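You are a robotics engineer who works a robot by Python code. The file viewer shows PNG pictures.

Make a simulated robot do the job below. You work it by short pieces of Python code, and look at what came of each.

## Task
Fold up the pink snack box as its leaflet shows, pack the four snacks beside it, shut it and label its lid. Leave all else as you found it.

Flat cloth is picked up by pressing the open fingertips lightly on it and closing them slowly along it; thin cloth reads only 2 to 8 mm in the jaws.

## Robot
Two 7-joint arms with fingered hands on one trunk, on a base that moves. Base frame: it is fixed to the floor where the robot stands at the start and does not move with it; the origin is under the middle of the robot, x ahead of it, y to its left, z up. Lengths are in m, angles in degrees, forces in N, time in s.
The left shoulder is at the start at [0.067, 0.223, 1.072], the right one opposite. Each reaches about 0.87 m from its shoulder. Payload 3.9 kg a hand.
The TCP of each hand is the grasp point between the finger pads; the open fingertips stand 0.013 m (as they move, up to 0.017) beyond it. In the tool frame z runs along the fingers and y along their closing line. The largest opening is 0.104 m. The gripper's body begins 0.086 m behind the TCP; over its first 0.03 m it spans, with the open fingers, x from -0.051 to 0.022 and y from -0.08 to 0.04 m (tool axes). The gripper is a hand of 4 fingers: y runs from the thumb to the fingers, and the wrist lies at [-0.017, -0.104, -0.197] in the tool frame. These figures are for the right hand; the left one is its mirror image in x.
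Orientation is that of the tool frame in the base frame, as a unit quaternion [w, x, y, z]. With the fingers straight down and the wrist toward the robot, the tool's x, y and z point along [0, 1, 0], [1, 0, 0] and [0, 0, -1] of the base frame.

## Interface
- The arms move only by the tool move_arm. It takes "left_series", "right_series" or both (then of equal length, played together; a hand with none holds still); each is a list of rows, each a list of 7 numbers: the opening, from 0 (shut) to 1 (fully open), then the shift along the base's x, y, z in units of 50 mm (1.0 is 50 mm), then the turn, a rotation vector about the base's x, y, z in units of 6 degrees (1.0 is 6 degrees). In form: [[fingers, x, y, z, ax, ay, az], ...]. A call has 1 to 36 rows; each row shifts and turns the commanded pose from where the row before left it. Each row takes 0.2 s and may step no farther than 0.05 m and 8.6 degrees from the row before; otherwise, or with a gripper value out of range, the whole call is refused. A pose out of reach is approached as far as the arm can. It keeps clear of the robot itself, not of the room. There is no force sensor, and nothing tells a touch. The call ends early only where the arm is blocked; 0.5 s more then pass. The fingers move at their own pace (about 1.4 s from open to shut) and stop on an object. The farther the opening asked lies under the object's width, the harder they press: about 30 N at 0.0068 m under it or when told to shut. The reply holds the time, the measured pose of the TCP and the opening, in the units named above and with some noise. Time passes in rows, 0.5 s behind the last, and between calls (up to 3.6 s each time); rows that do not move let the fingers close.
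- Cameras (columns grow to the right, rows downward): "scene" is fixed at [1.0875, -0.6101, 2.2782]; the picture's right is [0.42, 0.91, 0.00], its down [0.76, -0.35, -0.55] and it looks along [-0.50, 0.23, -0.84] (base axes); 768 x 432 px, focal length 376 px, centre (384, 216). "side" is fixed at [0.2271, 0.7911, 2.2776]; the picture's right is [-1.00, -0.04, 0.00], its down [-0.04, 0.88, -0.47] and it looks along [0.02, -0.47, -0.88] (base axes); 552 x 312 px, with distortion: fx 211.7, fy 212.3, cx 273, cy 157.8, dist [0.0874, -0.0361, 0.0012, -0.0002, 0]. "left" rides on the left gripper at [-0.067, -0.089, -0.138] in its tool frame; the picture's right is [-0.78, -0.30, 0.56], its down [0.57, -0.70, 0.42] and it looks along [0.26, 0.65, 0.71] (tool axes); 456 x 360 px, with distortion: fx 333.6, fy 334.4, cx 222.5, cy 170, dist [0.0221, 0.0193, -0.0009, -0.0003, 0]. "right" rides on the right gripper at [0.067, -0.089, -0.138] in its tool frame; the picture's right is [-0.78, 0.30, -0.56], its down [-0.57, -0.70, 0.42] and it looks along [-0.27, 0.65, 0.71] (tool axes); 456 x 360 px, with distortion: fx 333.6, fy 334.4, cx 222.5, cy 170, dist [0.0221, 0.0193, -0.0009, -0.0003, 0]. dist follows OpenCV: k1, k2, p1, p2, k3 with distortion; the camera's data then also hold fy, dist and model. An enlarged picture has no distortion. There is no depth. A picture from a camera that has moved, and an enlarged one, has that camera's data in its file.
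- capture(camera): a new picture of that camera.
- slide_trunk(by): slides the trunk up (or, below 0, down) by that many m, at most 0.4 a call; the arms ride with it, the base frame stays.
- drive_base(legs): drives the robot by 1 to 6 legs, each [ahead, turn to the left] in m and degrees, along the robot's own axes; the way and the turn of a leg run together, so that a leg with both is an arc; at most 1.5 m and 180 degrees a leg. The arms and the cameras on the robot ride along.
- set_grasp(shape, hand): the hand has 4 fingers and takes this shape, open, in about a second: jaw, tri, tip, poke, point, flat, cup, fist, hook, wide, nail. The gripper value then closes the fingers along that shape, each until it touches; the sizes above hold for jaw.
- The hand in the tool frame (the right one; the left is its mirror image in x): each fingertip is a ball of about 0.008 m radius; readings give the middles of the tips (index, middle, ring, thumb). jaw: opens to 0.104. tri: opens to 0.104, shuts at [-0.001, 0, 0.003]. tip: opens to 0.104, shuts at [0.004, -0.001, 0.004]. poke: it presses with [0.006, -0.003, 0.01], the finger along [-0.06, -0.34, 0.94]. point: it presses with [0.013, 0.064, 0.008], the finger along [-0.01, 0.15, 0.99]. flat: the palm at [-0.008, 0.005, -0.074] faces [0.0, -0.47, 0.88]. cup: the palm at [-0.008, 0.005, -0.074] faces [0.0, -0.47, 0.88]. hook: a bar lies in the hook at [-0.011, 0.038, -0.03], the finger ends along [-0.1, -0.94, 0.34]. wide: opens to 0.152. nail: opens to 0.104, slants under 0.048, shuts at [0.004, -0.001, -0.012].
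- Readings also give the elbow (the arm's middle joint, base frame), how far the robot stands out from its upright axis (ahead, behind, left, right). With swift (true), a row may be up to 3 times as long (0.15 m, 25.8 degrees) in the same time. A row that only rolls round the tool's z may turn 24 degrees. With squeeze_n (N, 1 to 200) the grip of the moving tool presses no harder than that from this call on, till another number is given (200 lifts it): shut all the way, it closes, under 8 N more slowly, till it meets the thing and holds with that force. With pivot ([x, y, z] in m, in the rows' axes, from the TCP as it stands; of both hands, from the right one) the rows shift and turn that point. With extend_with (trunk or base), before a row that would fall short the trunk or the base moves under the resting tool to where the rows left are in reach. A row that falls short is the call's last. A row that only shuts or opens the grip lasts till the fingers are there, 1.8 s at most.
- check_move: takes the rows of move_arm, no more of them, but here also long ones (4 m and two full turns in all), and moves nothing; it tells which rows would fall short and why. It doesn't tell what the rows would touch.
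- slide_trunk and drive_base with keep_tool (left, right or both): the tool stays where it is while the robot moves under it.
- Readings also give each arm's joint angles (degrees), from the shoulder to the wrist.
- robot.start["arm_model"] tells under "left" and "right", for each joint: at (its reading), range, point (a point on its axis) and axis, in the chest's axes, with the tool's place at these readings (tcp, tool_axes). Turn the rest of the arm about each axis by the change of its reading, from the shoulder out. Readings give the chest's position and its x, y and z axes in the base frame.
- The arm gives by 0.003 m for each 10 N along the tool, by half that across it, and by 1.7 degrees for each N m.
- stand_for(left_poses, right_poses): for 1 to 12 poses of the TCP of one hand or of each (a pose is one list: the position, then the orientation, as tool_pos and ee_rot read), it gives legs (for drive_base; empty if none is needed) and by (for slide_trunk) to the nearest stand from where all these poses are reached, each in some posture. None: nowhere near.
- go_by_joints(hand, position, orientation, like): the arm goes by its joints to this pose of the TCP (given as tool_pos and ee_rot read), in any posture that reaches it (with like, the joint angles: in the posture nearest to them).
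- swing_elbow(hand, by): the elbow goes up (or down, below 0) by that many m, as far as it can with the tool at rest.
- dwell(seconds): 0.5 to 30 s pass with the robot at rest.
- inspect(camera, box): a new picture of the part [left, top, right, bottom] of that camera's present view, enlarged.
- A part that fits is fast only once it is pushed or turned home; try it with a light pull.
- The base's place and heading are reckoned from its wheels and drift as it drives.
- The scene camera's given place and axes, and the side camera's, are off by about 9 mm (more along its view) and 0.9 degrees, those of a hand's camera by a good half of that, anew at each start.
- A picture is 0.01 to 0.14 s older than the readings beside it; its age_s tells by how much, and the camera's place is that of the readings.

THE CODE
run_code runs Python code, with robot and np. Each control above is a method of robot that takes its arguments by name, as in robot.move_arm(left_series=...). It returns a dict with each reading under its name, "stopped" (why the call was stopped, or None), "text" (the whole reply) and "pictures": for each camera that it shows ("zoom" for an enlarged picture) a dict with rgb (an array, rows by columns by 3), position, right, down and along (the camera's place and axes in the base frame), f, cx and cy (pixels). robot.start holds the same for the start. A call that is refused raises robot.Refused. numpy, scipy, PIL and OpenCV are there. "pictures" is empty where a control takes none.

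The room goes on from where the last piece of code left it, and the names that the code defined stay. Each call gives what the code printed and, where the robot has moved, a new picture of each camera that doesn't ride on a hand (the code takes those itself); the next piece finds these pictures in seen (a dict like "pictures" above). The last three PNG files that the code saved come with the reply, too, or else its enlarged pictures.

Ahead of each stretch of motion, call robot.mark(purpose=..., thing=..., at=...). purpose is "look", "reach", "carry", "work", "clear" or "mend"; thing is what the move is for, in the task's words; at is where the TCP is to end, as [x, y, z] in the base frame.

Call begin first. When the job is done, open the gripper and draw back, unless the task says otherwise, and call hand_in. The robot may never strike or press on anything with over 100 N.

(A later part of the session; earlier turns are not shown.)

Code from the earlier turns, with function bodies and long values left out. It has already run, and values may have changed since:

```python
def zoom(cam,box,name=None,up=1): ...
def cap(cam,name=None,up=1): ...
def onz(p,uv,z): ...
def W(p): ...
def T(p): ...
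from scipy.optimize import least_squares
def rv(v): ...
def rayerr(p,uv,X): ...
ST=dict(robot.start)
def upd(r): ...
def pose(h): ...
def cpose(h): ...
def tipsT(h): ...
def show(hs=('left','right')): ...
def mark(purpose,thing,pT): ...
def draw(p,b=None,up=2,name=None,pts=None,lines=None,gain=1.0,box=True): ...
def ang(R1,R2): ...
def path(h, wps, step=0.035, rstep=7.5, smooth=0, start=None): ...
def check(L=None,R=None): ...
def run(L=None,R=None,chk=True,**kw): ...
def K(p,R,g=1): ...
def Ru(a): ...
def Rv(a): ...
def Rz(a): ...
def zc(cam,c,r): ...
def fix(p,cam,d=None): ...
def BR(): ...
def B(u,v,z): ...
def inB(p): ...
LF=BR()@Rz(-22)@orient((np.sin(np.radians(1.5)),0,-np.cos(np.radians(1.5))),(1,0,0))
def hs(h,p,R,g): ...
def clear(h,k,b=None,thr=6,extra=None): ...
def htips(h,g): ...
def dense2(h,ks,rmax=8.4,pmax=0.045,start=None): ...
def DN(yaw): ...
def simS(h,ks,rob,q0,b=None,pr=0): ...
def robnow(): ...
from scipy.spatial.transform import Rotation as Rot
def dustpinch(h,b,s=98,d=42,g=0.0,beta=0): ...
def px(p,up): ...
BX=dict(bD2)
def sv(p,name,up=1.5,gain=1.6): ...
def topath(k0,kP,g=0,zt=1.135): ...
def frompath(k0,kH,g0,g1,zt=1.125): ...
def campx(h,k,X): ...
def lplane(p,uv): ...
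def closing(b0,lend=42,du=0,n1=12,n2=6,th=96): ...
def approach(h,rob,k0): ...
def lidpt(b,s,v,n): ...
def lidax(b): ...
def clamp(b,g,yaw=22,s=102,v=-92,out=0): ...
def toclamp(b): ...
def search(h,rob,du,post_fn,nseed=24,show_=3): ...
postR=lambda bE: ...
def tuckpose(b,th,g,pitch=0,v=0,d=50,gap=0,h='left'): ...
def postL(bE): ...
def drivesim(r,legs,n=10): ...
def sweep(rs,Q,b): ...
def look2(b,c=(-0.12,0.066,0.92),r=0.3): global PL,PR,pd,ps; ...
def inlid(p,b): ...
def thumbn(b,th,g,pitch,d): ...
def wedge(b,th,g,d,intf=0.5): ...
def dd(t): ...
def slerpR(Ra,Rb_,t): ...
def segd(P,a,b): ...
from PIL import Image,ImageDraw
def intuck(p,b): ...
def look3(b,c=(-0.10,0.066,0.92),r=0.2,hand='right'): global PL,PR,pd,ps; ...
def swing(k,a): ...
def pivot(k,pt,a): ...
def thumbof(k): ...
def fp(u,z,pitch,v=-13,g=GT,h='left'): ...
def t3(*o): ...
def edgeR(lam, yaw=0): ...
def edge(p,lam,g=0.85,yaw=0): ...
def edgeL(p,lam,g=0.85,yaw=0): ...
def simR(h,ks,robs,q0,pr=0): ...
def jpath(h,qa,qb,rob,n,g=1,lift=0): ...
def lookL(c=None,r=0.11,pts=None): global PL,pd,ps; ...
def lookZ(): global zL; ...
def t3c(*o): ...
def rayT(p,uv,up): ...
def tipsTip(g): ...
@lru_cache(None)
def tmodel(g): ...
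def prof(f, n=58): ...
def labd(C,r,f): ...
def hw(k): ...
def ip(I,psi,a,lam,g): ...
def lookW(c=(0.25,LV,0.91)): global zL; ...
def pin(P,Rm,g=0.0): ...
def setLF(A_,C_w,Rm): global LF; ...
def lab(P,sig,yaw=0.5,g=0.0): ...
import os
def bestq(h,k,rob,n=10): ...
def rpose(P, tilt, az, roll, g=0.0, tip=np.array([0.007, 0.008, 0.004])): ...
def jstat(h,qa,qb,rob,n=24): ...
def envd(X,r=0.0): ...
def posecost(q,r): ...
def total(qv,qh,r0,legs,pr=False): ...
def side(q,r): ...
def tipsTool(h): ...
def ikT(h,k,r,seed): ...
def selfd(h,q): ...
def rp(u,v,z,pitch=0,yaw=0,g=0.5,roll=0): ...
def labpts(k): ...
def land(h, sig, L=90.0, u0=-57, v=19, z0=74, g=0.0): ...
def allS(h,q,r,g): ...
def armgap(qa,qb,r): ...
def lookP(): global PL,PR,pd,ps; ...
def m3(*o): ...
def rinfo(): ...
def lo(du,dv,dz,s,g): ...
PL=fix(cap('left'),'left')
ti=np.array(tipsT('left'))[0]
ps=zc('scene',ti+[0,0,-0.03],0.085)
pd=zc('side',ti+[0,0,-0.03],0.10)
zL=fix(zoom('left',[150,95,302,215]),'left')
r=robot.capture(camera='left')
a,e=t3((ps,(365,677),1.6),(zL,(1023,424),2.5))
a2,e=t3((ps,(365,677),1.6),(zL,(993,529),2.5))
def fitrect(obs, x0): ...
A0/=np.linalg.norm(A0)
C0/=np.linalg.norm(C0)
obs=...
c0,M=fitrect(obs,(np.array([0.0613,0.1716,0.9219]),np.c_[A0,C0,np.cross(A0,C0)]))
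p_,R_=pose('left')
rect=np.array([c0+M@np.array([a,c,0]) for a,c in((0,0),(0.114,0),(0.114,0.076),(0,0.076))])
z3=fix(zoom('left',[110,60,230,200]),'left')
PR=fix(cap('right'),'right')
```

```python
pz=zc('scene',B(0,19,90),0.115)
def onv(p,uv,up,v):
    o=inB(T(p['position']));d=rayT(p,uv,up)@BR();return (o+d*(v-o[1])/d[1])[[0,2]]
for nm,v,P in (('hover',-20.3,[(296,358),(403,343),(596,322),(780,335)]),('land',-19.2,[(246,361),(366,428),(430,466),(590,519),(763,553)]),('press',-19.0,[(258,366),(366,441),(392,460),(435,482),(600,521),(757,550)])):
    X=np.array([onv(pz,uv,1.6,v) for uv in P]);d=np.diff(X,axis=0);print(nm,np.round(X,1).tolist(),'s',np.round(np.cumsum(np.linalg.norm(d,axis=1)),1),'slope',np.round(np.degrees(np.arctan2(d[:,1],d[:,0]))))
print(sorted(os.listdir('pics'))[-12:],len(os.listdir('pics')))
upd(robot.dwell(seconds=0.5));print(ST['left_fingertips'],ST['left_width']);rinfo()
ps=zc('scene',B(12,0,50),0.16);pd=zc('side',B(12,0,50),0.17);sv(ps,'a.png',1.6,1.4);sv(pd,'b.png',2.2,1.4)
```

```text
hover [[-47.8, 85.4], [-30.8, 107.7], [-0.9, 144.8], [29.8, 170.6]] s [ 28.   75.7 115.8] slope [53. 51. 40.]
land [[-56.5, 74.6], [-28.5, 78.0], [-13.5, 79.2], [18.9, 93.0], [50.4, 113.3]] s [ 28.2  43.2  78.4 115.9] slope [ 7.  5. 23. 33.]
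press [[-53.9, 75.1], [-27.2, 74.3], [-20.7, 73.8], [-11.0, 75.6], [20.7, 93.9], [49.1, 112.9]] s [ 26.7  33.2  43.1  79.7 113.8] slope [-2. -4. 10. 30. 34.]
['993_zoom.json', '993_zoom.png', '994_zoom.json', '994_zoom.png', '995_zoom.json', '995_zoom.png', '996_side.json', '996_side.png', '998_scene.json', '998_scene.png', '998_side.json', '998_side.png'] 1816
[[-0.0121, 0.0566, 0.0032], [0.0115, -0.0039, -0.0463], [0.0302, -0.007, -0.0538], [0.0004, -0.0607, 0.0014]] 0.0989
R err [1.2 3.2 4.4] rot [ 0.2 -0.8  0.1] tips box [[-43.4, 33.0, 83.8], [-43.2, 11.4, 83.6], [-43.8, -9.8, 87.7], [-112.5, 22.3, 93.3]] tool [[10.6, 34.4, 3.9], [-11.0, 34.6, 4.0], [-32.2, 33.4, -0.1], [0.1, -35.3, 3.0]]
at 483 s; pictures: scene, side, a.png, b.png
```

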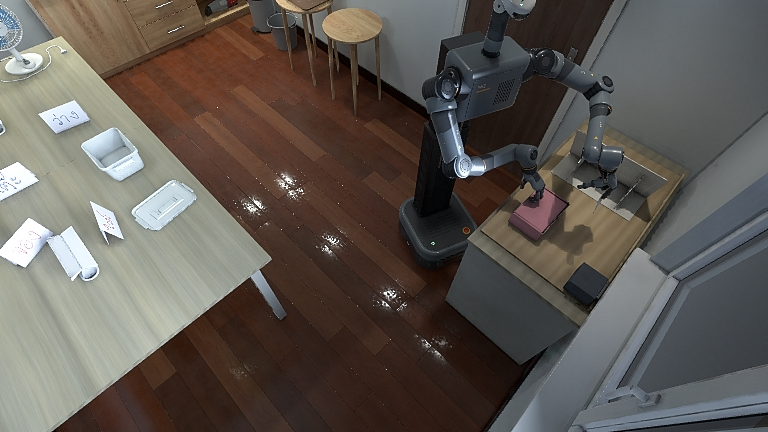

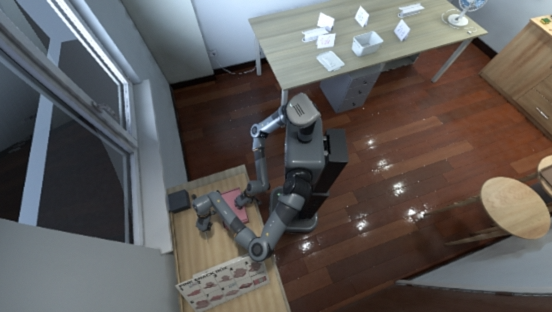

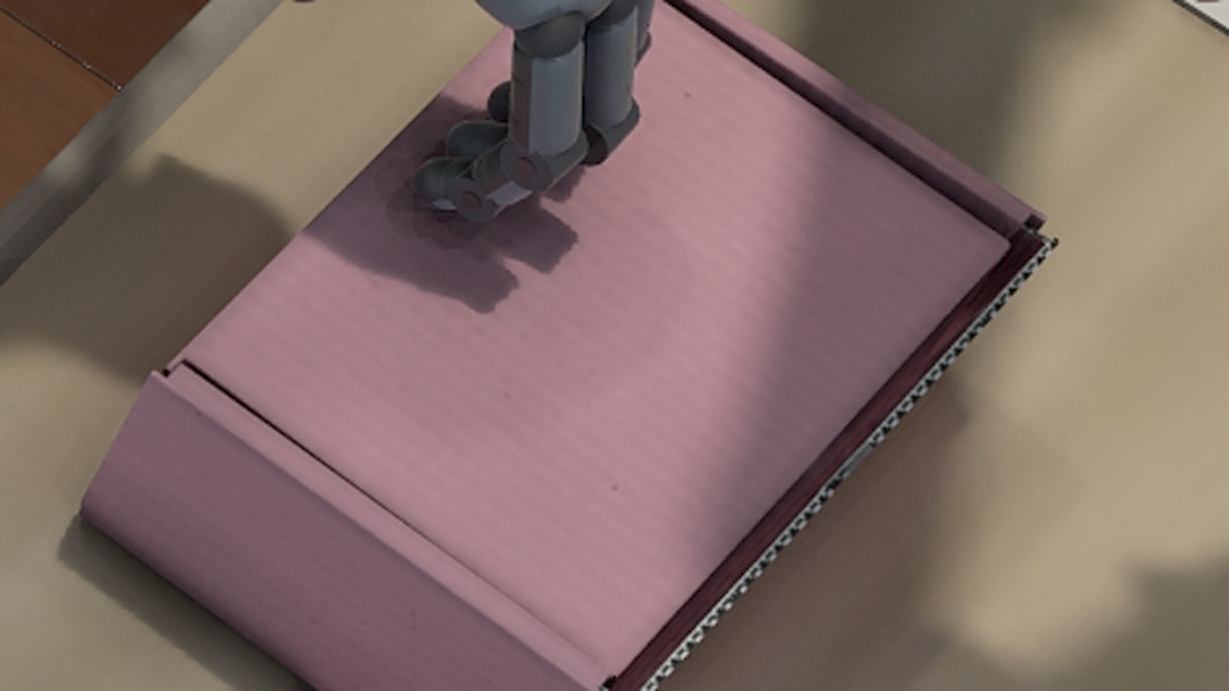

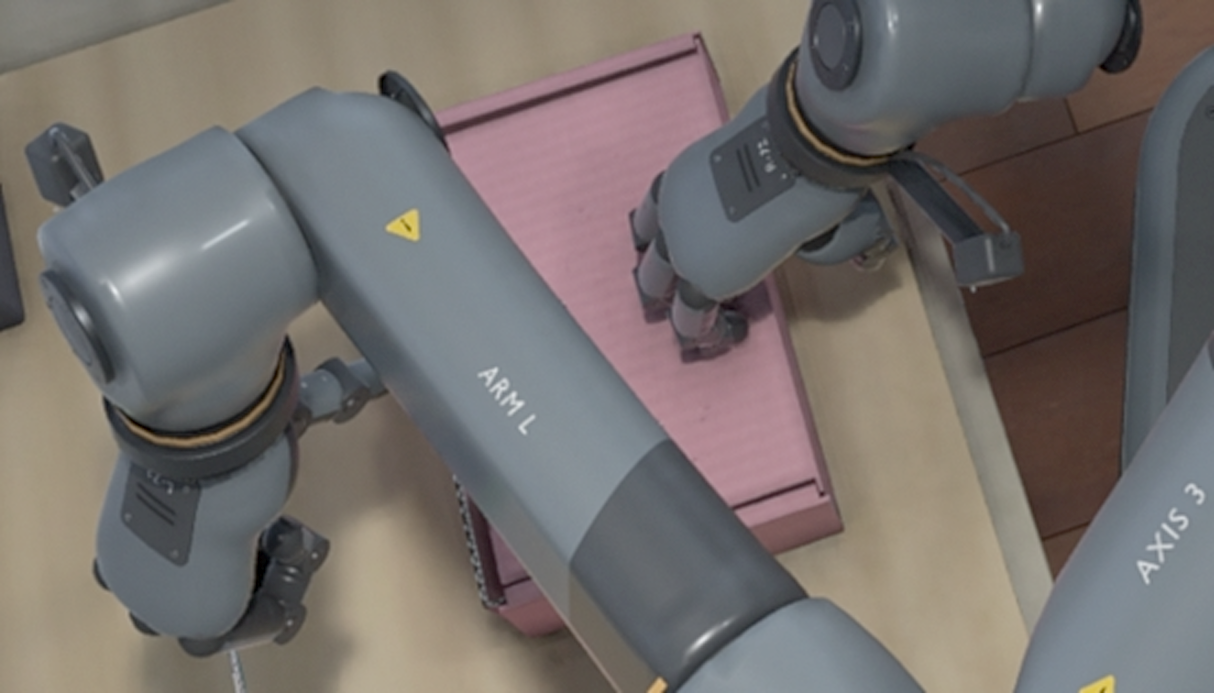

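```python
BXold=dict(BX)
# spots on the lid and corners seen before (same zoom pz) and after the shift
old=[(1135,377),(1074,383),(628,186),(393,603)];new=[(1181,418),(1116,424),(672,216),(425,630)]
D=[]
for a,b in zip(old,new):
    A=inB(T(onz(pz,px(a,1.6)[None],B(0,0,75)[2])[0]));Bq=inB(T(onz(pz,px(b,1.6)[None],B(0,0,75)[2])[0]));D.append(np.r_[A[:2],Bq[:2]-A[:2]])
D=np.array(D);print(np.round(D,1))
Mx=np.vstack([np.c_[np.ones(4),np.zeros(4),-D[:,1]],np.c_[np.zeros(4),np.ones(4),D[:,0]]]);x=np.linalg.lstsq(Mx,np.r_[D[:,2],D[:,3]],rcond=None)[0];print(x[:2],np.degrees(x[2]))
c=B(x[0],x[1],0);BX=dict(BX,u=c[0],v=c[1],yaw=BX['yaw']+np.degrees(x[2]));print(BX['u'],BX['v'],BX['yaw'])
PR=fix(cap('right'),'right')
draw(ps,BX,name='a.png',up=1.6,gain=1.3);draw(pd,BX,name='b.png',up=2.2,gain=1.3);draw(PR,BX,name='c.png',up=2.5,gain=1.3)
```

```text
[[ 81.3 109.4  12.3  -2.7]
 [ 72.7  98.9  11.7  -3.3]
 [-22.3  78.   11.   -0.4]
 [ -1.1 -51.2   8.4  -1.2]]
[ 9.4409 -1.1294] -1.3545758533374685
-0.12158971967772038 0.06462545653390771 -0.8545758533374685
at 485 s; pictures: a.png, b.png, c.png
```

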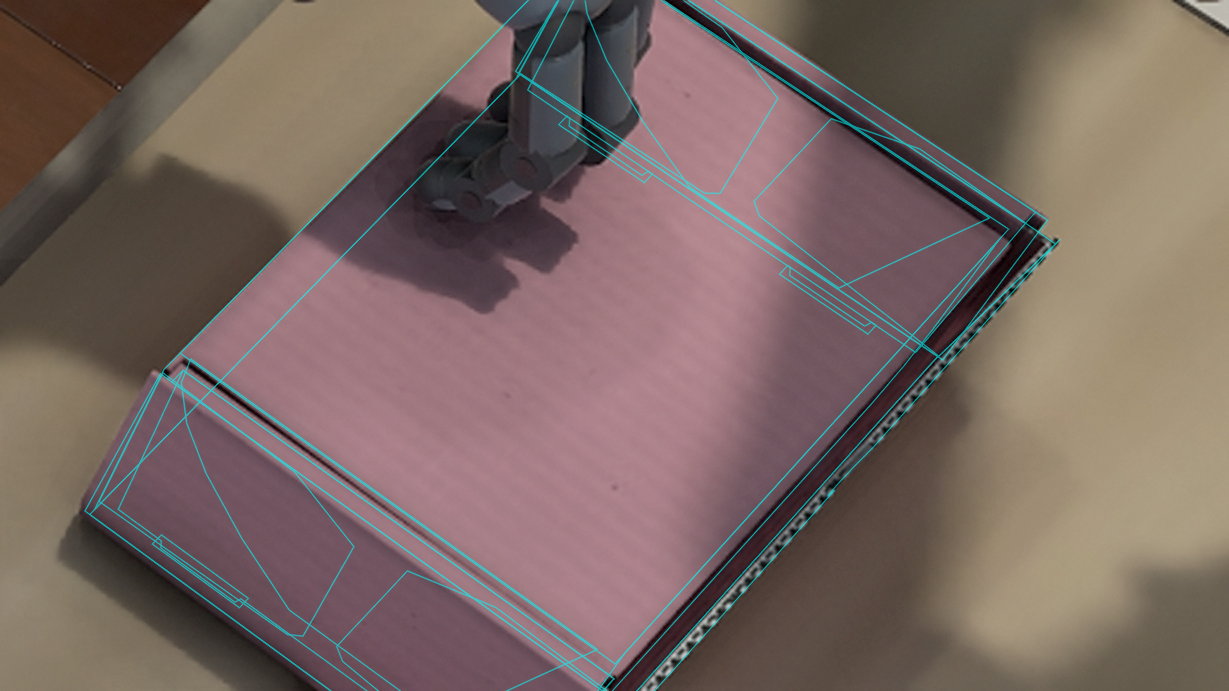

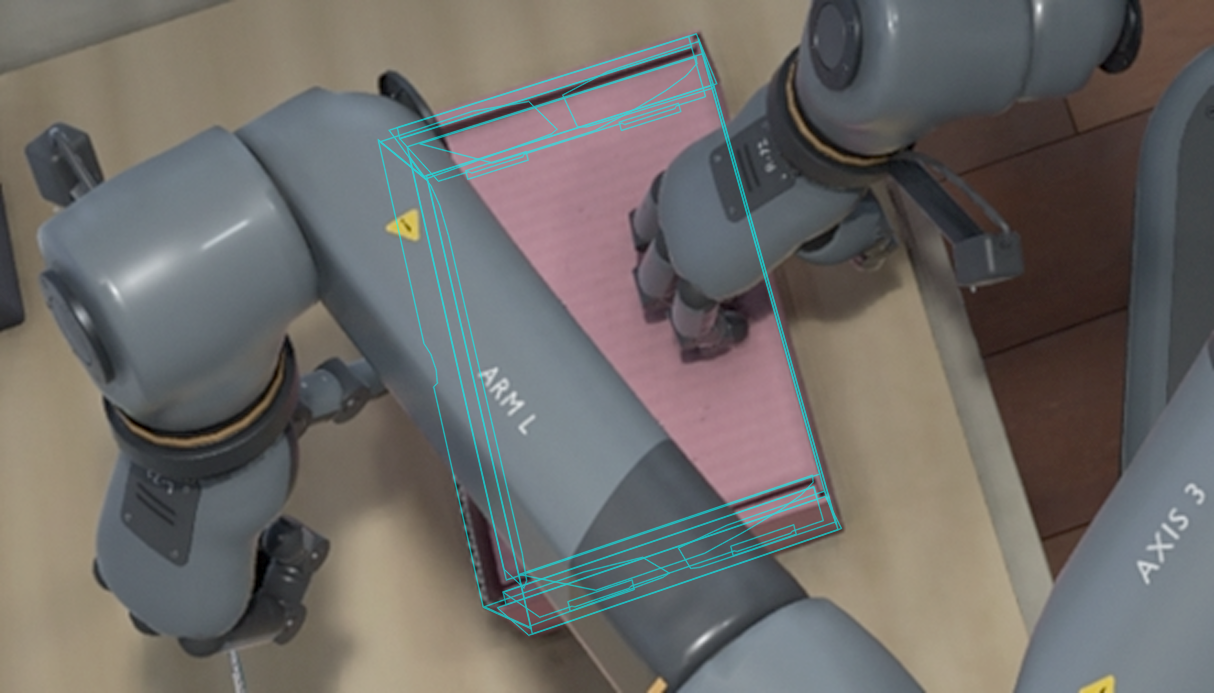

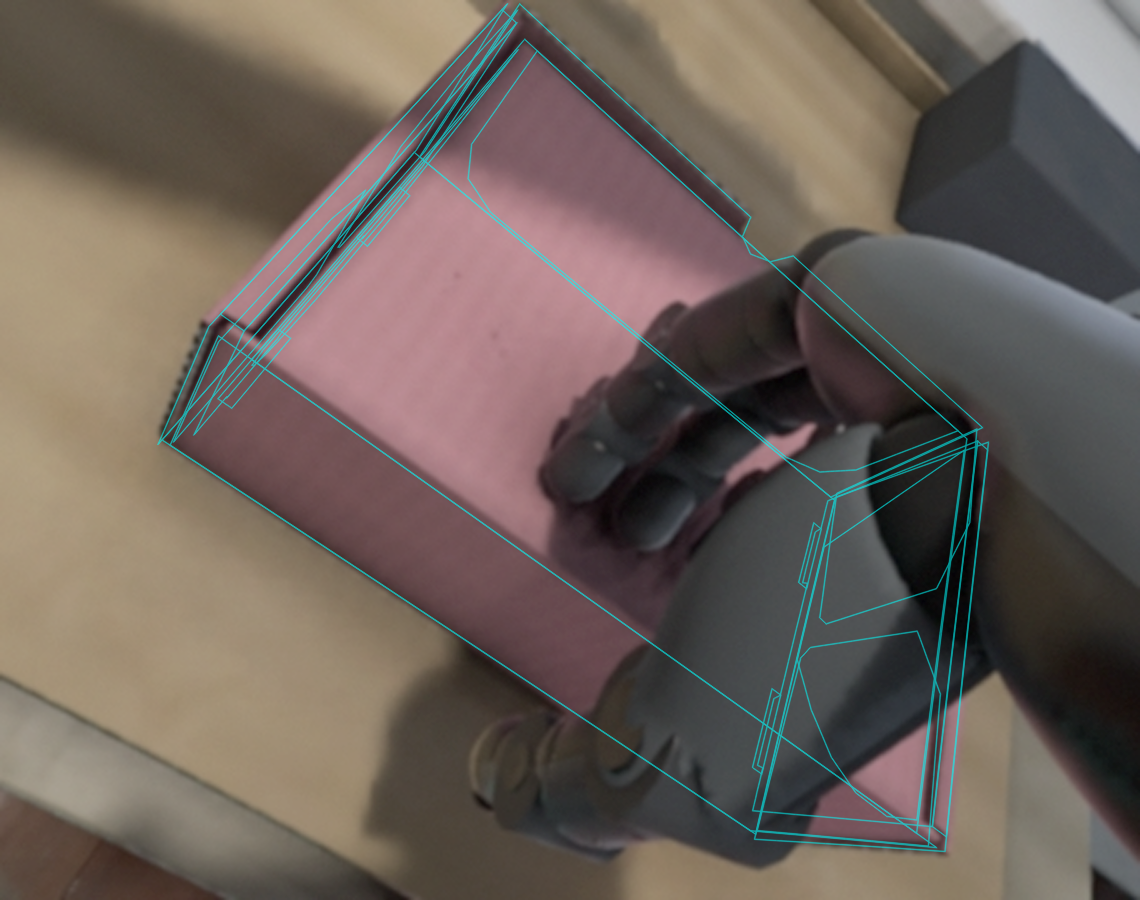

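```python
p_,R_=pose('left');MT=R_.T@M;ti=np.array(tipsT('left'))[0];print('index in label',np.round((ti-c0)@M*1000,1))
ZL=75.0
def LFg(g): return rv(np.radians(38*(1-g))*np.array([1,0,0.]))@MT
IDX=np.array([0.0905,0.0385,-0.008])
def lpose(H,sig,g,v=19,yaw=0):
    # H=(u,z) mm of the second bend (76 mm from the teal end); last third at slope sig
    Mw=BR()@Rz(yaw)@Rv(-sig);Rm=Mw@LFg(g).T
    tipw=B(H[0],v,H[1])+Mw@(IDX-[0.076,0.038,0]);return K(tipw-Rm@(tipsTip(g)[0]*[-1,1,1]),Rm,g)
def Lsph(k):
    C,r,N=hw(k);C2,r2,N2=hs('left',k[0],k[1],k[2]);m=np.array([n in('palm','flange','wrist','cam') for n in N2])
    return np.vstack([C,C2[m]]),np.r_[r,r2[m]],list(N)+[n for n,x in zip(N2,m) if x]
r1=robnow();qL=np.array(ST['left_joint angles']);qR=np.array(ST['right_joint angles'])
for g in (0.3,0.6,1.0):
  for sig in (62,75,85):
    k=lpose((19,ZL),sig,g);C,r,N=Lsph(k);Cb=inB(C);zz=Cb[:,2]-r*1000-ZL;uu=Cb[:,0]-r*1000
    o=simS('left',dense2('left',[k]),r1,qL,BX)[-1]
    print(g,sig,'low',N[zz.argmin()],round(zz.min(),1),'thumb',np.round(Cb[N.index('thumbtip')]-[0,0,ZL]),'front',[round(uu[(Cb[:,2]-ZL>a)&(Cb[:,2]-ZL<a+35)].min()) for a in(0,35,70,105,140)],np.round(o[0]).astype(int),'%.3f'%o[1])
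```

```text
index in label [ 91.6  38.7 -10. ]
0.3 62 low idxtip 1.0 thumb [-0.  3. 40.] front [25, -9, -3, 35, 34] [ 32  49 -55  99  58 -91 100] 0.000
0.3 75 low idxtip 3.9 thumb [-9.  3. 35.] front [22, -21, -18, 6, -3] [ 27  53 -59 109  43 -87 110] 0.000
0.3 85 low idxtip 5.7 thumb [-15.   3.  30.] front [-25, -30, -28, -9, -31] [ 24  55 -62 114  30 -85 118] 0.000
0.6 62 low idxtip 1.0 thumb [-9. -8. 70.] front [25, 21, -18, 17, 50] [ 32  49 -51  94  70 -92  94] 0.000
0.6 75 low idxtip 3.9 thumb [-24.  -8.  62.] front [22, -33, -32, -2, 12] [ 27  54 -53 107  57 -86 104] 0.000
0.6 85 low idxtip 5.7 thumb [-35.  -8.  53.] front [20, -44, -43, -17, -18] [ 23  56 -56 115  43 -82 111] 0.000
1.0 62 low idxtip 1.0 thumb [ -3. -14. 116.] front [25, 28, 25, -12, 74] [ 34  47 -45  84  84 -96  87] 0.000
1.0 75 low idxtip 3.9 thumb [-29. -14. 109.] front [22, 14, 7, -37, 36] [ 27  54 -45 102  74 -87  95] 0.000
1.0 85 low idxtip 5.7 thumb [-47. -14.  99.] front [20, 2, -55, -51, 9] [ 22  58 -47 112  63 -81 102] 0.000
at 485 s; pictures: none, as the robot has not moved
```

```python
def rq(u,v,z,yaw,pitch,lean,g,ids=None):
    # lean: toward -u about the box's v axis, applied after yaw and pitch; the lowest tips' middle is put at (u,v,z)
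    Rm=BR()@Rv(-lean)@Rz(yaw)@Rv(pitch)@DN(0);t=htips('right',g)@Rm.T;zz=t[:,2]
    if ids is None: ids=np.where(zz<zz.min()+0.002)[0]
    c=t[ids].mean(0);c[2]=zz[ids].mean();return K(B(u,v,z)-c,Rm,g),list(ids)
def rscore(kR,kL,sig):
    C,r,N=hs('right',*kR);Cl,rl,Nl=Lsph(kL);D=np.linalg.norm(C[:,None]-Cl,axis=-1)-r[:,None]-rl;i,j=np.unravel_index(D.argmin(),D.shape)
    Cb=inB(C);m=np.array([not n.endswith('tip') for n in N])&(Cb[:,0]>-90)&(np.abs(Cb[:,1])<130);low=(Cb[:,2]-r*1000-ZL)[m].min()
    s=np.radians(sig);a=np.clip((Cb[:,0]-19)*np.cos(s)+(Cb[:,2]-ZL)*np.sin(s),0,38);P=np.c_[19+a*np.cos(s),np.clip(Cb[:,1],-19,57),ZL+a*np.sin(s)];d3=(np.linalg.norm(Cb-P,axis=1)-r*1000).min()
    return round(D.min()*1000),N[i]+'/'+Nl[j],round(low,1),round(d3)
res=[]
for gL,sig in ((1.0,70),(1.0,62),(0.15,70)):
  kL=lpose((19,ZL),sig,gL)
  for yaw in (0,30,60,90):
    for lean in (0,15,30,45):
      for pitch in (-10,0,10,20,30):
        for g in (0,0.25,0.5):
            k,ids=rq(-4,19,ZL+8,yaw,pitch,lean,g);s=rscore(k,kL,sig)
            tb=inB(k[0]+htips('right',g)@k[1].T)[ids]
            if s[2]>0.5 and tb[:,0].max()<10 and tb[:,0].min()>-16: res.append((min(s[0],s[3]+10),gL,sig,yaw,pitch,lean,g,[int(i) for i in ids],s))
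res.sort(key=lambda t:-t[0])
for r in res[:25]: print(r)
print()
for r in [r for r in res if len(r[7])>1][:12]: print(r)
print()
for r in [r for r in res if r[3]==0][:8]: print(r)
```

```text
(14, 1.0, 62, 90, -10, 45, 0.25, [0, 3], (14, 'ringtip/mid1', np.float64(2.9), 12))
(14, 1.0, 62, 90, -10, 45, 0.5, [0, 3], (14, 'ringtip/mid1', np.float64(2.6), 9))
(13, 1.0, 62, 90, -10, 30, 0.5, [3], (13, 'palm/thumbtip', np.float64(3.6), 16))
(11, 1.0, 62, 60, 0, 45, 0, [0, 3], (11, 'midtip/idxtip', np.float64(0.8), 10))
(11, 1.0, 62, 90, -10, 45, 0, [0], (11, 'midtip/idxtip', np.float64(3.7), 9))
(11, 1.0, 62, 90, 0, 45, 0, [0], (11, 'midtip/idxtip', np.float64(3.2), 9))
(11, 1.0, 62, 90, 10, 45, 0, [0], (11, 'midtip/idxtip', np.float64(2.6), 9))
(11, 1.0, 62, 90, 20, 45, 0, [0], (11, 'midtip/idxtip', np.float64(1.8), 9))
(11, 1.0, 62, 90, 30, 45, 0, [0], (11, 'ring2/mid1', np.float64(1.0), 9))
(10, 1.0, 62, 90, 0, 45, 0.25, [0], (10, 'midtip/idxtip', np.float64(3.2), 8))
(10, 1.0, 62, 90, 10, 45, 0.25, [0], (10, 'midtip/idxtip', np.float64(2.5), 8))
(10, 1.0, 62, 90, 20, 45, 0.25, [0], (10, 'midtip/idxtip', np.float64(1.8), 8))
(9, 1.0, 70, 90, -10, 45, 0.25, [0, 3], (9, 'palm/thumbtip', np.float64(2.9), 8))
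(9, 1.0, 70, 90, 0, 45, 0, [0], (9, 'midtip/idxtip', np.float64(3.2), 4))
(9, 1.0, 62, 0, 10, 45, 0, [3], (9, 'idxtip/idxtip', np.float64(0.8), 7))
(9, 1.0, 62, 90, 0, 45, 0.5, [0], (9, 'midtip/idxtip', np.float64(3.6), 7))
(9, 1.0, 62, 90, 10, 45, 0.5, [0], (9, 'midtip/idxtip', np.float64(3.0), 7))
(9, 1.0, 62, 90, 20, 45, 0.5, [0], (9, 'ring2/mid1', np.float64(2.4), 7))
(9, 1.0, 62, 90, 30, 45, 0.25, [0], (9, 'ring2/mid1', np.float64(1.0), 8))
(8, 1.0, 70, 90, -10, 45, 0.5, [0, 3], (8, 'palm/thumbtip', np.float64(2.6), 9))
(8, 1.0, 70, 90, 10, 45, 0, [0], (8, 'ring2/mid1', np.float64(2.6), 4))
(8, 1.0, 62, 60, 10, 45, 0, [0, 3], (8, 'ring1/mid2', np.float64(2.8), 8))
(7, 1.0, 70, 90, 20, 45, 0, [0], (7, 'ring2/mid1', np.float64(1.8), 4))
(7, 1.0, 62, 30, 10, 45, 0, [3], (7, 'midtip/idxtip', np.float64(1.2), 6))
(7, 1.0, 62, 60, 20, 45, 0.25, [0], (7, 'ring1/mid2', np.float64(4.1), 9))

(14, 1.0, 62, 90, -10, 45, 0.25, [0, 3], (14, 'ringtip/mid1', np.float64(2.9), 12))
(14, 1.0, 62, 90, -10, 45, 0.5, [0, 3], (14, 'ringtip/mid1', np.float64(2.6), 9))
(11, 1.0, 62, 60, 0, 45, 0, [0, 3], (11, 'midtip/idxtip', np.float64(0.8), 10))
(9, 1.0, 70, 90, -10, 45, 0.25, [0, 3], (9, 'palm/thumbtip', np.float64(2.9), 8))
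(8, 1.0, 70, 90, -10, 45, 0.5, [0, 3], (8, 'palm/thumbtip', np.float64(2.6), 9))
(8, 1.0, 62, 60, 10, 45, 0, [0, 3], (8, 'ring1/mid2', np.float64(2.8), 8))
(5, 1.0, 70, 60, 0, 45, 0, [0, 3], (5, 'ring1/mid2', np.float64(0.8), 5))
(3, 1.0, 62, 30, 30, 45, 0, [0, 3], (3, 'mid0/mid1', np.float64(3.4), 5))
(2, 1.0, 62, 60, 0, 30, 0, [0, 3], (2, 'ring1/mid2', np.float64(2.4), 1))
(2, 0.15, 70, 90, -10, 45, 0.25, [0, 3], (2, 'ringtip/mid2', np.float64(2.9), 8))
(1, 0.15, 70, 90, -10, 45, 0.5, [0, 3], (1, 'ring2/ring2', np.float64(2.6), 9))
(0, 1.0, 70, 60, 10, 45, 0, [0, 3], (0, 'ring1/mid2', np.float64(2.8), 4))

(9, 1.0, 62, 0, 10, 45, 0, [3], (9, 'idxtip/idxtip', np.float64(0.8), 7))
(3, 1.0, 62, 0, 0, 30, 0, [3], (3, 'palm/thumbtip', np.float64(1.3), 6))
(-5, 1.0, 70, 0, 10, 45, 0, [3], (-5, 'palm/thumbtip', np.float64(0.8), 6))
(-5, 1.0, 62, 0, -10, 15, 0, [3], (-5, 'palm/thumbtip', np.float64(1.9), 5))
(-5, 1.0, 62, 0, 20, 45, 0, [3], (-5, 'palm/thumbtip', np.float64(1.9), 5))
(-7, 1.0, 62, 0, 20, 15, 0.5, [0, 1], (-7, 'palm/thumbtip', np.float64(4.6), 9))
(-8, 1.0, 62, 0, 10, 45, 0.25, [3], (-8, 'idx1/mid2', np.float64(0.7), -5))
(-9, 1.0, 62, 0, -10, 0, 0, [0, 1, 3], (-9, 'palm/thumbtip', np.float64(2.2), 7))
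at 485 s; pictures: none, as the robot has not moved
```

```python
print(htips('right',1.0))
for sig in (58,62,68,75):
  kL=lpose((19,ZL),sig,1.0)
  for pitch in (-8,-16,-24):
    for g in (0.85,1.0):
        k,ids=rq(-6,19,ZL+8,0,pitch,0,g,[0,1]);tb=inB(k[0]+htips('right',g)@k[1].T)
        q,e=ikT('right',k,r1,qR)
        print(sig,pitch,g,rscore(k,kL,sig),np.round(tb[3]-[0,0,ZL]),np.round(q).astype(int))
```

```text
[[ 0.0125  0.0587  0.0029]
 [-0.0113  0.0604  0.0045]
 [-0.0343  0.0598 -0.0001]
 [-0.0005 -0.0599  0.0017]]
58 -8 0.85 (22, 'mid2/idxtip', np.float64(6.7), 17) [-109.   18.   -5.] [ 44   9 -99  87  -7 -68  97]
58 -8 1.0 (24, 'mid2/idxtip', np.float64(6.8), 17) [-125.   18.   -7.] [  43   10 -100   88   -8  -69   97]
58 -16 0.85 (24, 'mid2/idxtip', np.float64(7.0), 17) [-107.   18.  -19.] [  42    9 -103   84  -18  -68  104]
58 -16 1.0 (24, 'midtip/idxtip', np.float64(6.9), 17) [-121.   18.  -23.] [  41   10 -103   84  -19  -68  105]
58 -24 0.85 (24, 'midtip/idxtip', np.float64(7.1), 17) [-102.   18.  -33.] [  40    8 -106   78  -29  -68  112]
58 -24 1.0 (24, 'midtip/idxtip', np.float64(6.4), 17) [-116.   18.  -39.] [  39    8 -106   79  -30  -69  112]
62 -8 0.85 (22, 'mid2/idxtip', np.float64(6.7), 17) [-109.   18.   -5.] [ 44   9 -99  87  -7 -68  97]
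62 -8 1.0 (24, 'mid2/idxtip', np.float64(6.8), 17) [-125.   18.   -7.] [  43   10 -100   88   -8  -69   97]
62 -16 0.85 (23, 'mid2/idxtip', np.float64(7.0), 17) [-107.   18.  -19.] [  42    9 -103   84  -18  -68  104]
62 -16 1.0 (24, 'midtip/idxtip', np.float64(6.9), 17) [-121.   18.  -23.] [  41   10 -103   84  -19  -68  105]
62 -24 0.85 (24, 'midtip/idxtip', np.float64(7.1), 17) [-102.   18.  -33.] [  40    8 -106   78  -29  -68  112]
62 -24 1.0 (24, 'midtip/idxtip', np.float64(6.4), 17) [-116.   18.  -39.] [  39    8 -106   79  -30  -69  112]
68 -8 0.85 (16, 'palm/thumbtip', np.float64(6.7), 17) [-109.   18.   -5.] [ 44   9 -99  87  -7 -68  97]
68 -8 1.0 (22, 'mid2/idxtip', np.float64(6.8), 17) [-125.   18.   -7.] [  43   10 -100   88   -8  -69   97]
68 -16 0.85 (22, 'mid2/idxtip', np.float64(7.0), 17) [-107.   18.  -19.] [  42    9 -103   84  -18  -68  104]
68 -16 1.0 (23, 'midtip/idxtip', np.float64(6.9), 17) [-121.   18.  -23.] [  41   10 -103   84  -19  -68  105]
68 -24 0.85 (23, 'mid2/idxtip', np.float64(7.1), 17) [-102.   18.  -33.] [  40    8 -106   78  -29  -68  112]
68 -24 1.0 (23, 'midtip/idxtip', np.float64(6.4), 17) [-116.   18.  -39.] [  39    8 -106   79  -30  -69  112]
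75 -8 0.85 (2, 'palm/thumbtip', np.float64(6.7), 16) [-109.   18.   -5.] [ 44   9 -99  87  -7 -68  97]
75 -8 1.0 (9, 'palm/thumbtip', np.float64(6.8), 17) [-125.   18.   -7.] [  43   10 -100   88   -8  -69   97]
75 -16 0.85 (16, 'palm/thumbtip', np.float64(7.0), 17) [-107.   18.  -19.] [  42    9 -103   84  -18  -68  104]
75 -16 1.0 (22, 'midtip/idxtip', np.float64(6.9), 17) [-121.   18.  -23.] [  41   10 -103   84  -19  -68  105]
75 -24 0.85 (21, 'mid2/idxtip', np.float64(7.1), 17) [-102.   18.  -33.] [  40    8 -106   78  -29  -68  112]
75 -24 1.0 (22, 'midtip/idxtip', np.float64(6.4), 17) [-116.   18.  -39.] [  39    8 -106   79  -30  -69  112]
at 485 s; pictures: none, as the robot has not moved
```

```python
IDX=np.array([0.0912,0.0385,-0.0085])
def lpose(H,sig,g=1.0,v=19,yaw=0,roll=0):
    Mw=BR()@Rz(yaw)@Rv(-sig)@Ru(roll);Rm=Mw@MT.T
    tipw=B(H[0],v,H[1])+Mw@(IDX-[0.076,0.038,0]);return K(tipw-Rm@TIPL,Rm,g)
TIPL=np.array([-0.012,0.0570,0.0032])
def labpts(k):
    Mw=k[1]@MT;c=k[0]+k[1]@TIPL-Mw@IDX
    return np.array([c+Mw@np.array([a,b,0]) for a in(0.114,0) for b in(0,0.076)])
def Hof(t1,t2,u0=-57,dz=0): return (u0+38*np.cos(np.radians(t1))+38*np.cos(np.radians(t2)),ZL+dz+38*np.sin(np.radians(t1))+38*np.sin(np.radians(t2)))
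kHov=lpose(Hof(64,63,-55,17),56)
print(ang(cpose('left')[1],kHov[1]),np.round(kHov[0],3),np.round(inB(labpts(kHov))))
pL=path('left',[(kHov[0]+[0.04,0.012,0.028],slerpR(cpose('left')[1],kHov[1],0.75),1.0),(kHov[0],kHov[1],1.0)],step=0.017,rstep=3.0,smooth=2)
kRdy=rq(-90,19,ZL+8+30,0,-16,0,1.0,[0,1])[0]
p_,R_=cpose('right')
pR=[K(p_+[0,0,0.008],R_,0.5),K(p_+[-0.002,0,0.020],R_,0.55)];pR+=path('right',[(kRdy[0],kRdy[1],1.0)],step=0.012,rstep=4,start=pR[-1])
print(len(pL),len(pR))
oL=simS('left',pL,r1,qL,BX,pr=3);oR=simS('right',pR,r1,qR,BX,pr=3)
print('label low',[round(inB(labpts(k))[:,2].min()-ZL) for k in pL]);print([clear('right',k,thr=8) for k in pR])
pR2=pR+[pR[-1]]*(len(pL)-len(pR));print([rscore(a,b,60)[:2] for a,b in zip(pR2,pL)][::2])
arc=[lpose(Hof(a,b),s) for a,b,s in((64,63,56),(45,52,58),(25,40,60),(8,28,62),(0,18,64),(0,8,66),(0,3,68))]
simS('left',arc,r1,oL[-1][0],BX,pr=2);print(check(L=pL+arc,R=pR))
```

```text
51.02839130764831 [-0.14   0.074  1.037] [[  0. -19. 192.]
 [  0.  57. 192.]
 [-64. -19.  97.]
 [-64.  57.  97.]]
18 9
0 [-0.01  0.15  1.05] [ 36  64 -47 108  57 -98 102] e0.000 m17 154 leaf/elbow [-0.23  0.4   1.29]
3 [-0.03  0.13  1.05] [  37   63  -44  107   65 -100  101] e0.000 m14 151 leaf/elbow [-0.23  0.4   1.28]
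6 [-0.05  0.12  1.06] [  37   61  -42  105   73 -103  100] e0.000 m12 145 leaf/elbow [-0.22  0.39  1.28]
9 [-0.08  0.1   1.06] [  37   59  -40  103   81 -105   99] e0.000 m10 139 leaf/elbow [-0.22  0.39  1.27]
12 [-0.1   0.09  1.06] [  36   57  -38  101   88 -106   99] e0.000 m8 130 leaf/elbow [-0.22  0.38  1.26]
15 [-0.12  0.08  1.05] [  34   54  -38   99   92 -106   98] e0.000 m8 117 leaf/elbow [-0.23  0.38  1.25]
17 [-0.14  0.07  1.04] [  32   53  -38   97   95 -106   97] e0.000 m9 107 leaf/elbow [-0.23  0.37  1.24]
0 [-0.21  0.08  0.91] [ 46  11 -93  95  14 -74  85] e0.000 m33 200 lid/fore [-0.43 -0.25  1.18]
3 [-0.23  0.08  0.92] [ 44  13 -97 100   4 -76  91] e0.000 m36 218 lid/fore [-0.44 -0.26  1.17]
6 [-0.25  0.08  0.92] [  41   15 -104  102  -13  -79  100] e0.000 m36 233 lid/fore [-0.46 -0.26  1.16]
8 [-0.27  0.09  0.91] [  39   15 -109  101  -23  -81  106] e0.000 m33 247 lid/fore [-0.47 -0.26  1.15]
label low [35, 33, 32, 32, 31, 31, 32, 32, 33, 35, 37, 38, 39, 37, 33, 29, 25, 22]
[['lid/midtip 4'], [], [], [], [], [], [], [], []]
[(124, 'palm/thumbtip'), (123, 'palm/thumbtip'), (137, 'mid0/thumbtip'), (151, 'mid0/thumbtip'), (162, 'mid1/thumbtip'), (160, 'mid1/idxtip'), (138, 'mid1/idxtip'), (114, 'mid1/idxtip'), (89, 'mid1/idxtip')]
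0 [-0.14  0.07  1.02] [  31   52  -39   96   93 -104   95] e0.000 m10 102 leaf/elbow [-0.24  0.37  1.23]
2 [-0.12  0.07  0.99] [  33   50  -41   90   88 -101   91] e0.000 m13 99 leaf/elbow [-0.23  0.36  1.23]
4 [-0.11  0.07  0.96] [ 32  49 -43  89  83 -96  89] e0.000 m18 93 leaf/elbow [-0.24  0.36  1.22]
6 [-0.11  0.07  0.95] [ 30  50 -44  93  79 -93  90] e0.000 m22 90 leaf/elbow [-0.24  0.37  1.22]
every row is in reach
True
at 488 s; pictures: scene, side
```

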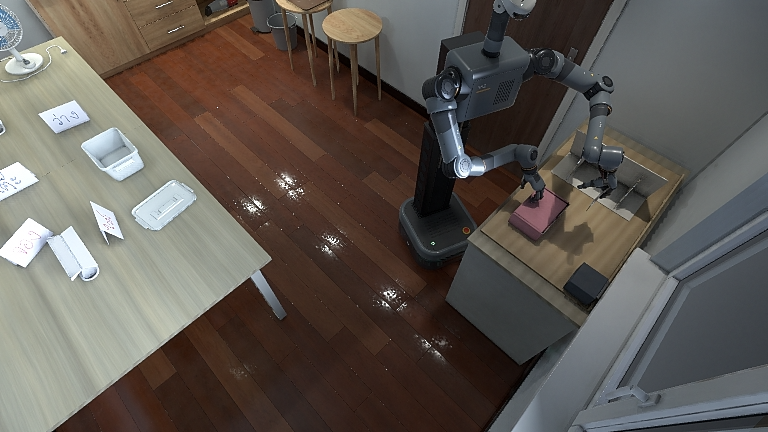

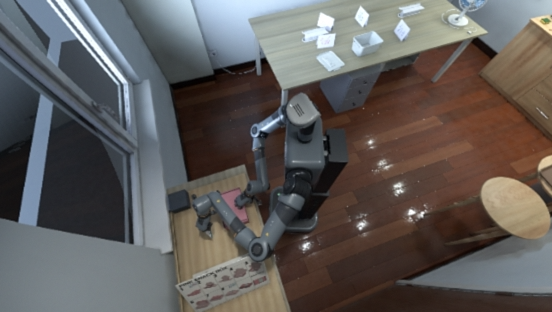

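```python
mark('mend','label',kHov[0])
print(run(L=pL,R=pR));show();print(tipsTool('left')[[0,3]].tolist());rinfo()
def lookP():
    global ps,pd,PL,PR
    ps=zc('scene',B(0,19,100),0.115);pd=zc('side',B(0,19,90),0.13);PL=fix(cap('left'),'left');PR=fix(cap('right'),'right')
    tg=[np.array([B(a,19+c,ZL) for a,c in((-57,-38),(-57,38),(57,38),(57,-38))])]
    draw(ps,name='a.png',up=1.6,gain=1.3,lines=tg,box=False);draw(pd,name='b.png',up=2.2,gain=1.3,lines=tg,box=False);draw(PR,name='c.png',up=2.5,gain=1.3,lines=tg,box=False)
lookP()
```

```text
True
t 491.8 stopped None robot [0.0578, 0.2532, -0.2] chest [0.0558, 0.2537, 1.3791]
left tip p [-0.1405  0.0734  1.0359] err mm [-0.6 -1.  -1.5] rot err [-0.  -0.   0.1] w 0.0917 q [36.5, 57.3, -45.0, 97.6, 99.7, -100.6, 96.0] elb [-0.22  0.38  1.27]
   tips [[-131.5, 81.0, 986.5], [-105.6, 98.1, 1057.5], [-107.9, 115.7, 1067.6], [-153.1, 50.6, 1090.7]]
right jaw p [-0.2683  0.0881  0.9129] err mm [ 1.3  2.9 -0.7] rot err [-0.1  0.1 -0.2] w 0.0984 q [40.1, 14.2, -109.4, 100.3, -22.4, -81.9, 106.2] elb [-0.46 -0.26  1.16]
   tips [[-215.4, 98.9, 923.4], [-209.4, 76.0, 925.6], [-211.1, 52.2, 929.7], [-325.8, 89.1, 895.4]]
[[-10.4, 49.4, 5.5], [0.4, -60.7, 1.4]]
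R err [ 1.3  2.9 -0.7] rot [-0.1  0.1 -0.2] tips box [[-94.3, 32.9, 109.9], [-88.0, 10.0, 112.1], [-89.4, -13.7, 116.2], [-204.6, 21.4, 81.9]] tool [[11.8, 53.5, 4.4], [-11.0, 60.3, 4.0], [-34.8, 60.2, -0.2], [-0.1, -60.1, 1.0]]
at 492 s; pictures: scene, side, a.png, b.png, c.png
```

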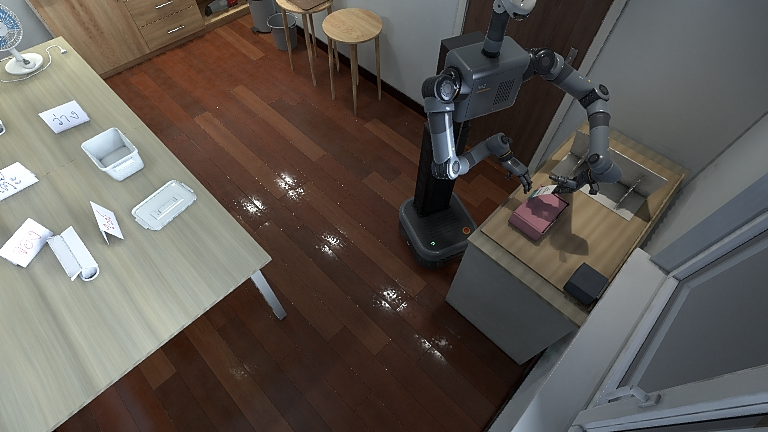

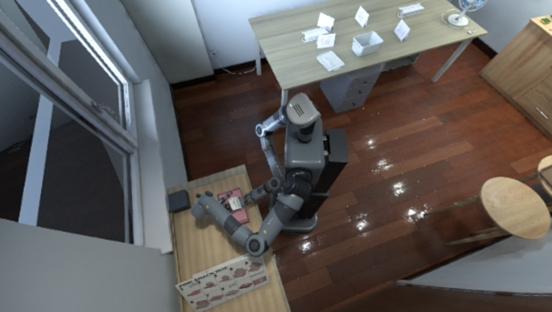

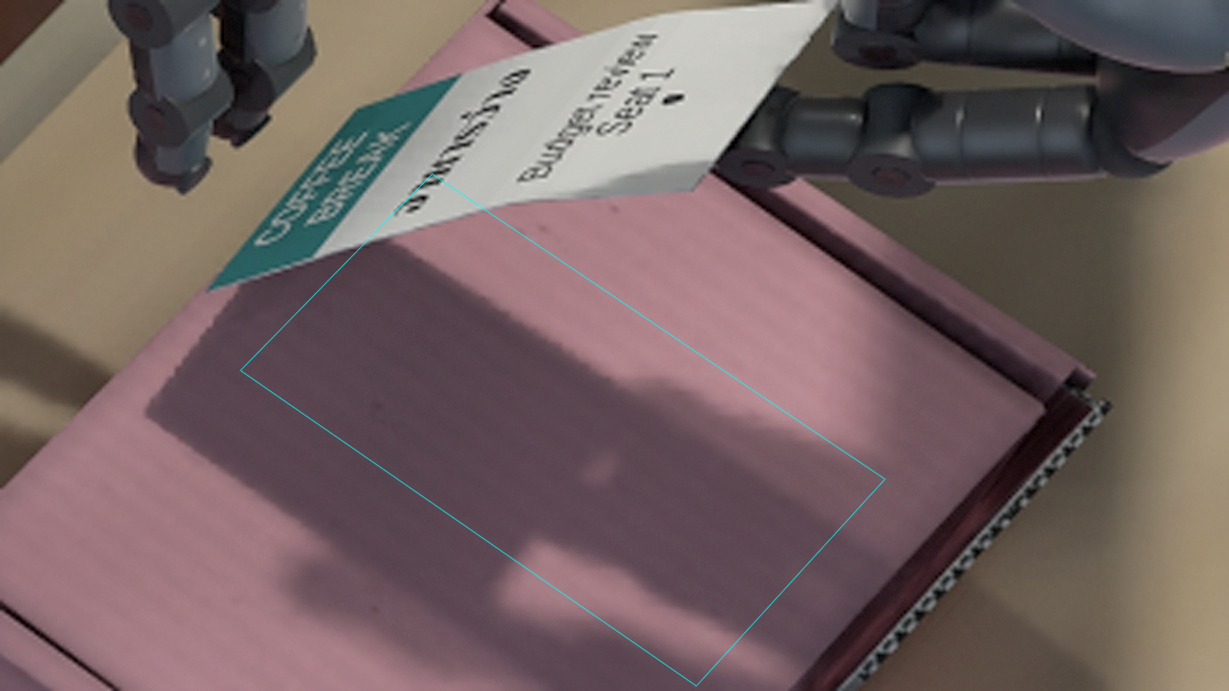

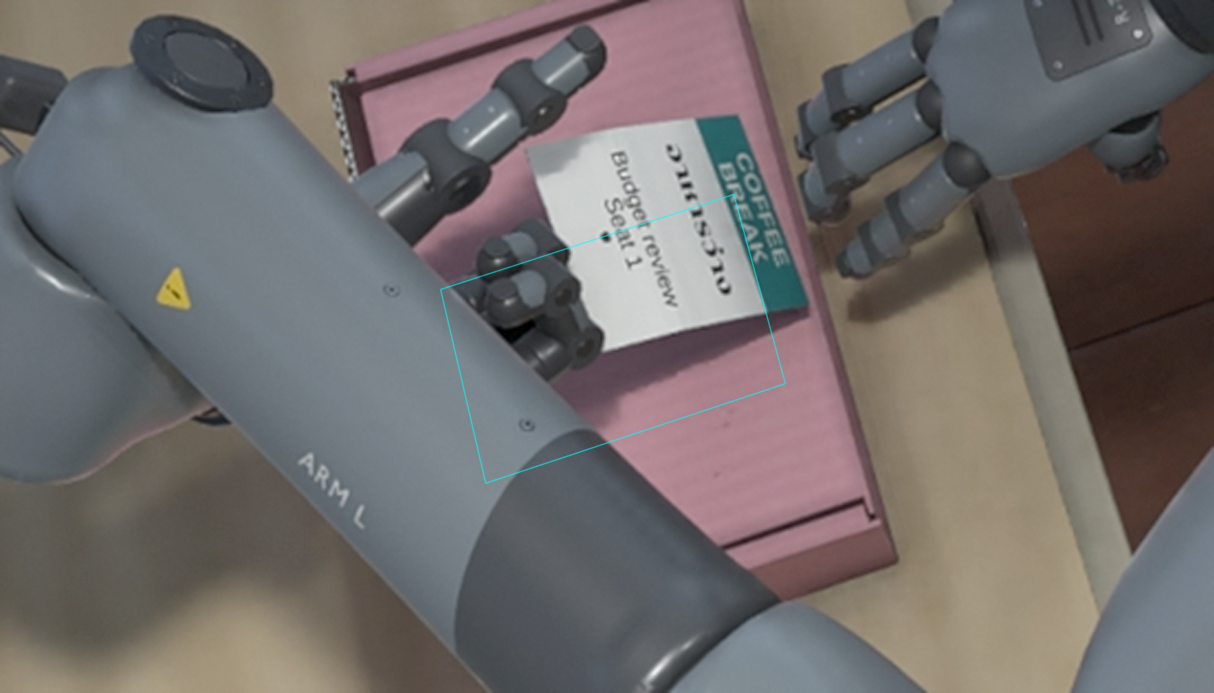

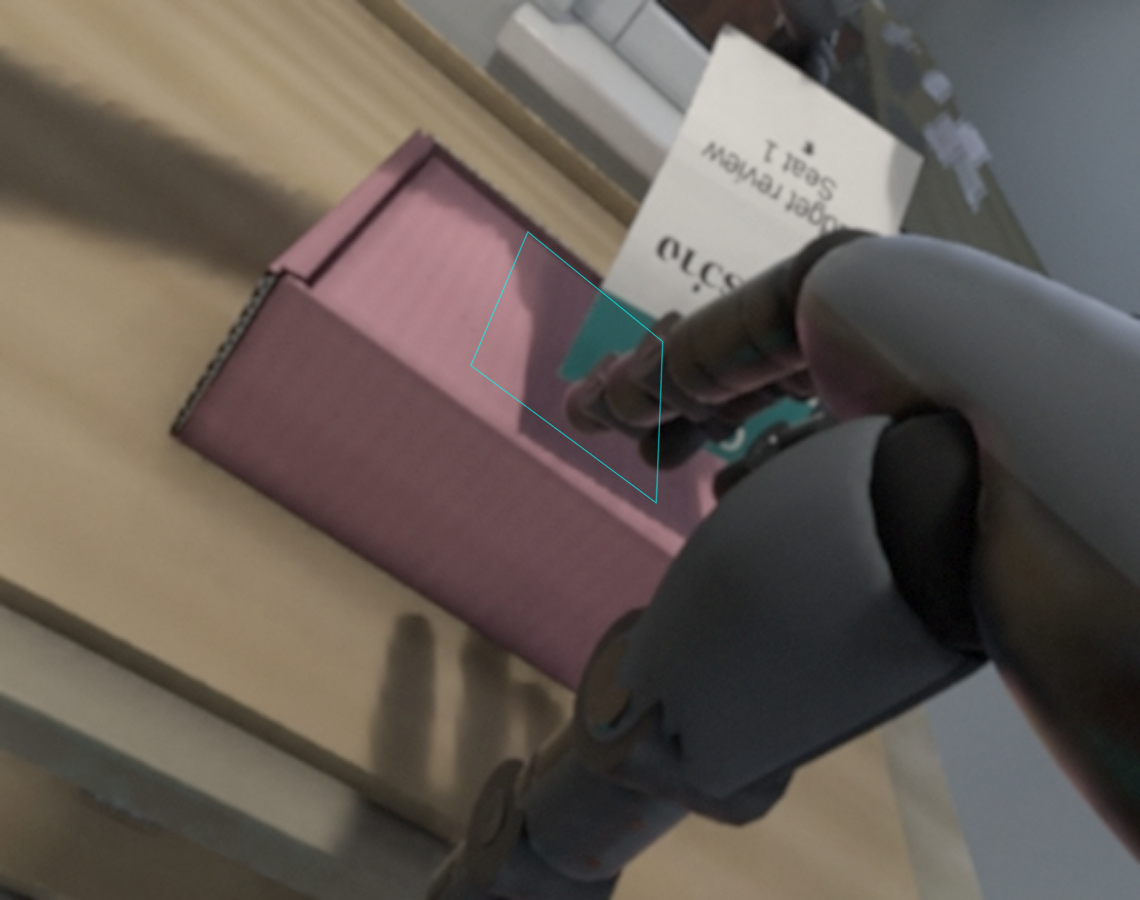

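```python
ims=[];t_=[]
for i in range(6):
    p=zc('scene',B(-20,19,140),0.115);ims.append(p);t_.append(p.get('age_s'))
print(t_)
Image.fromarray(np.vstack([np.hstack([np.clip(q['rgb'][60:400,100:620]*1.3,0,255).astype(np.uint8) for q in ims[j:j+3]]) for j in (0,3)])).save('a.png')
for i in range(3):
    upd(robot.dwell(seconds=0.5));print(ST['clock'],ST['left_fingertips'][0],ST['left_fingertips'][3],ST['left_width'],ST['right_fingertips'][0],ST['right_fingertips'][1],ST['right_width'])
```

```text
[0.073, 0.087, 0.1, 0.037, 0.051, 0.054]
497.6 [-0.0111, 0.0489, 0.0058] [0.0004, -0.0607, 0.0014] 0.0915 [0.0118, 0.0555, 0.0041] [-0.011, 0.0603, 0.004] 0.0987
498.1 [-0.0105, 0.0482, 0.0062] [0.0004, -0.0607, 0.0014] 0.092 [0.0118, 0.0555, 0.0041] [-0.011, 0.0603, 0.004] 0.0988
498.7 [-0.0106, 0.0498, 0.0051] [0.0004, -0.0607, 0.0014] 0.0901 [0.0118, 0.0555, 0.0041] [-0.011, 0.0603, 0.004] 0.0988
at 499 s; pictures: scene, side, a.png
```

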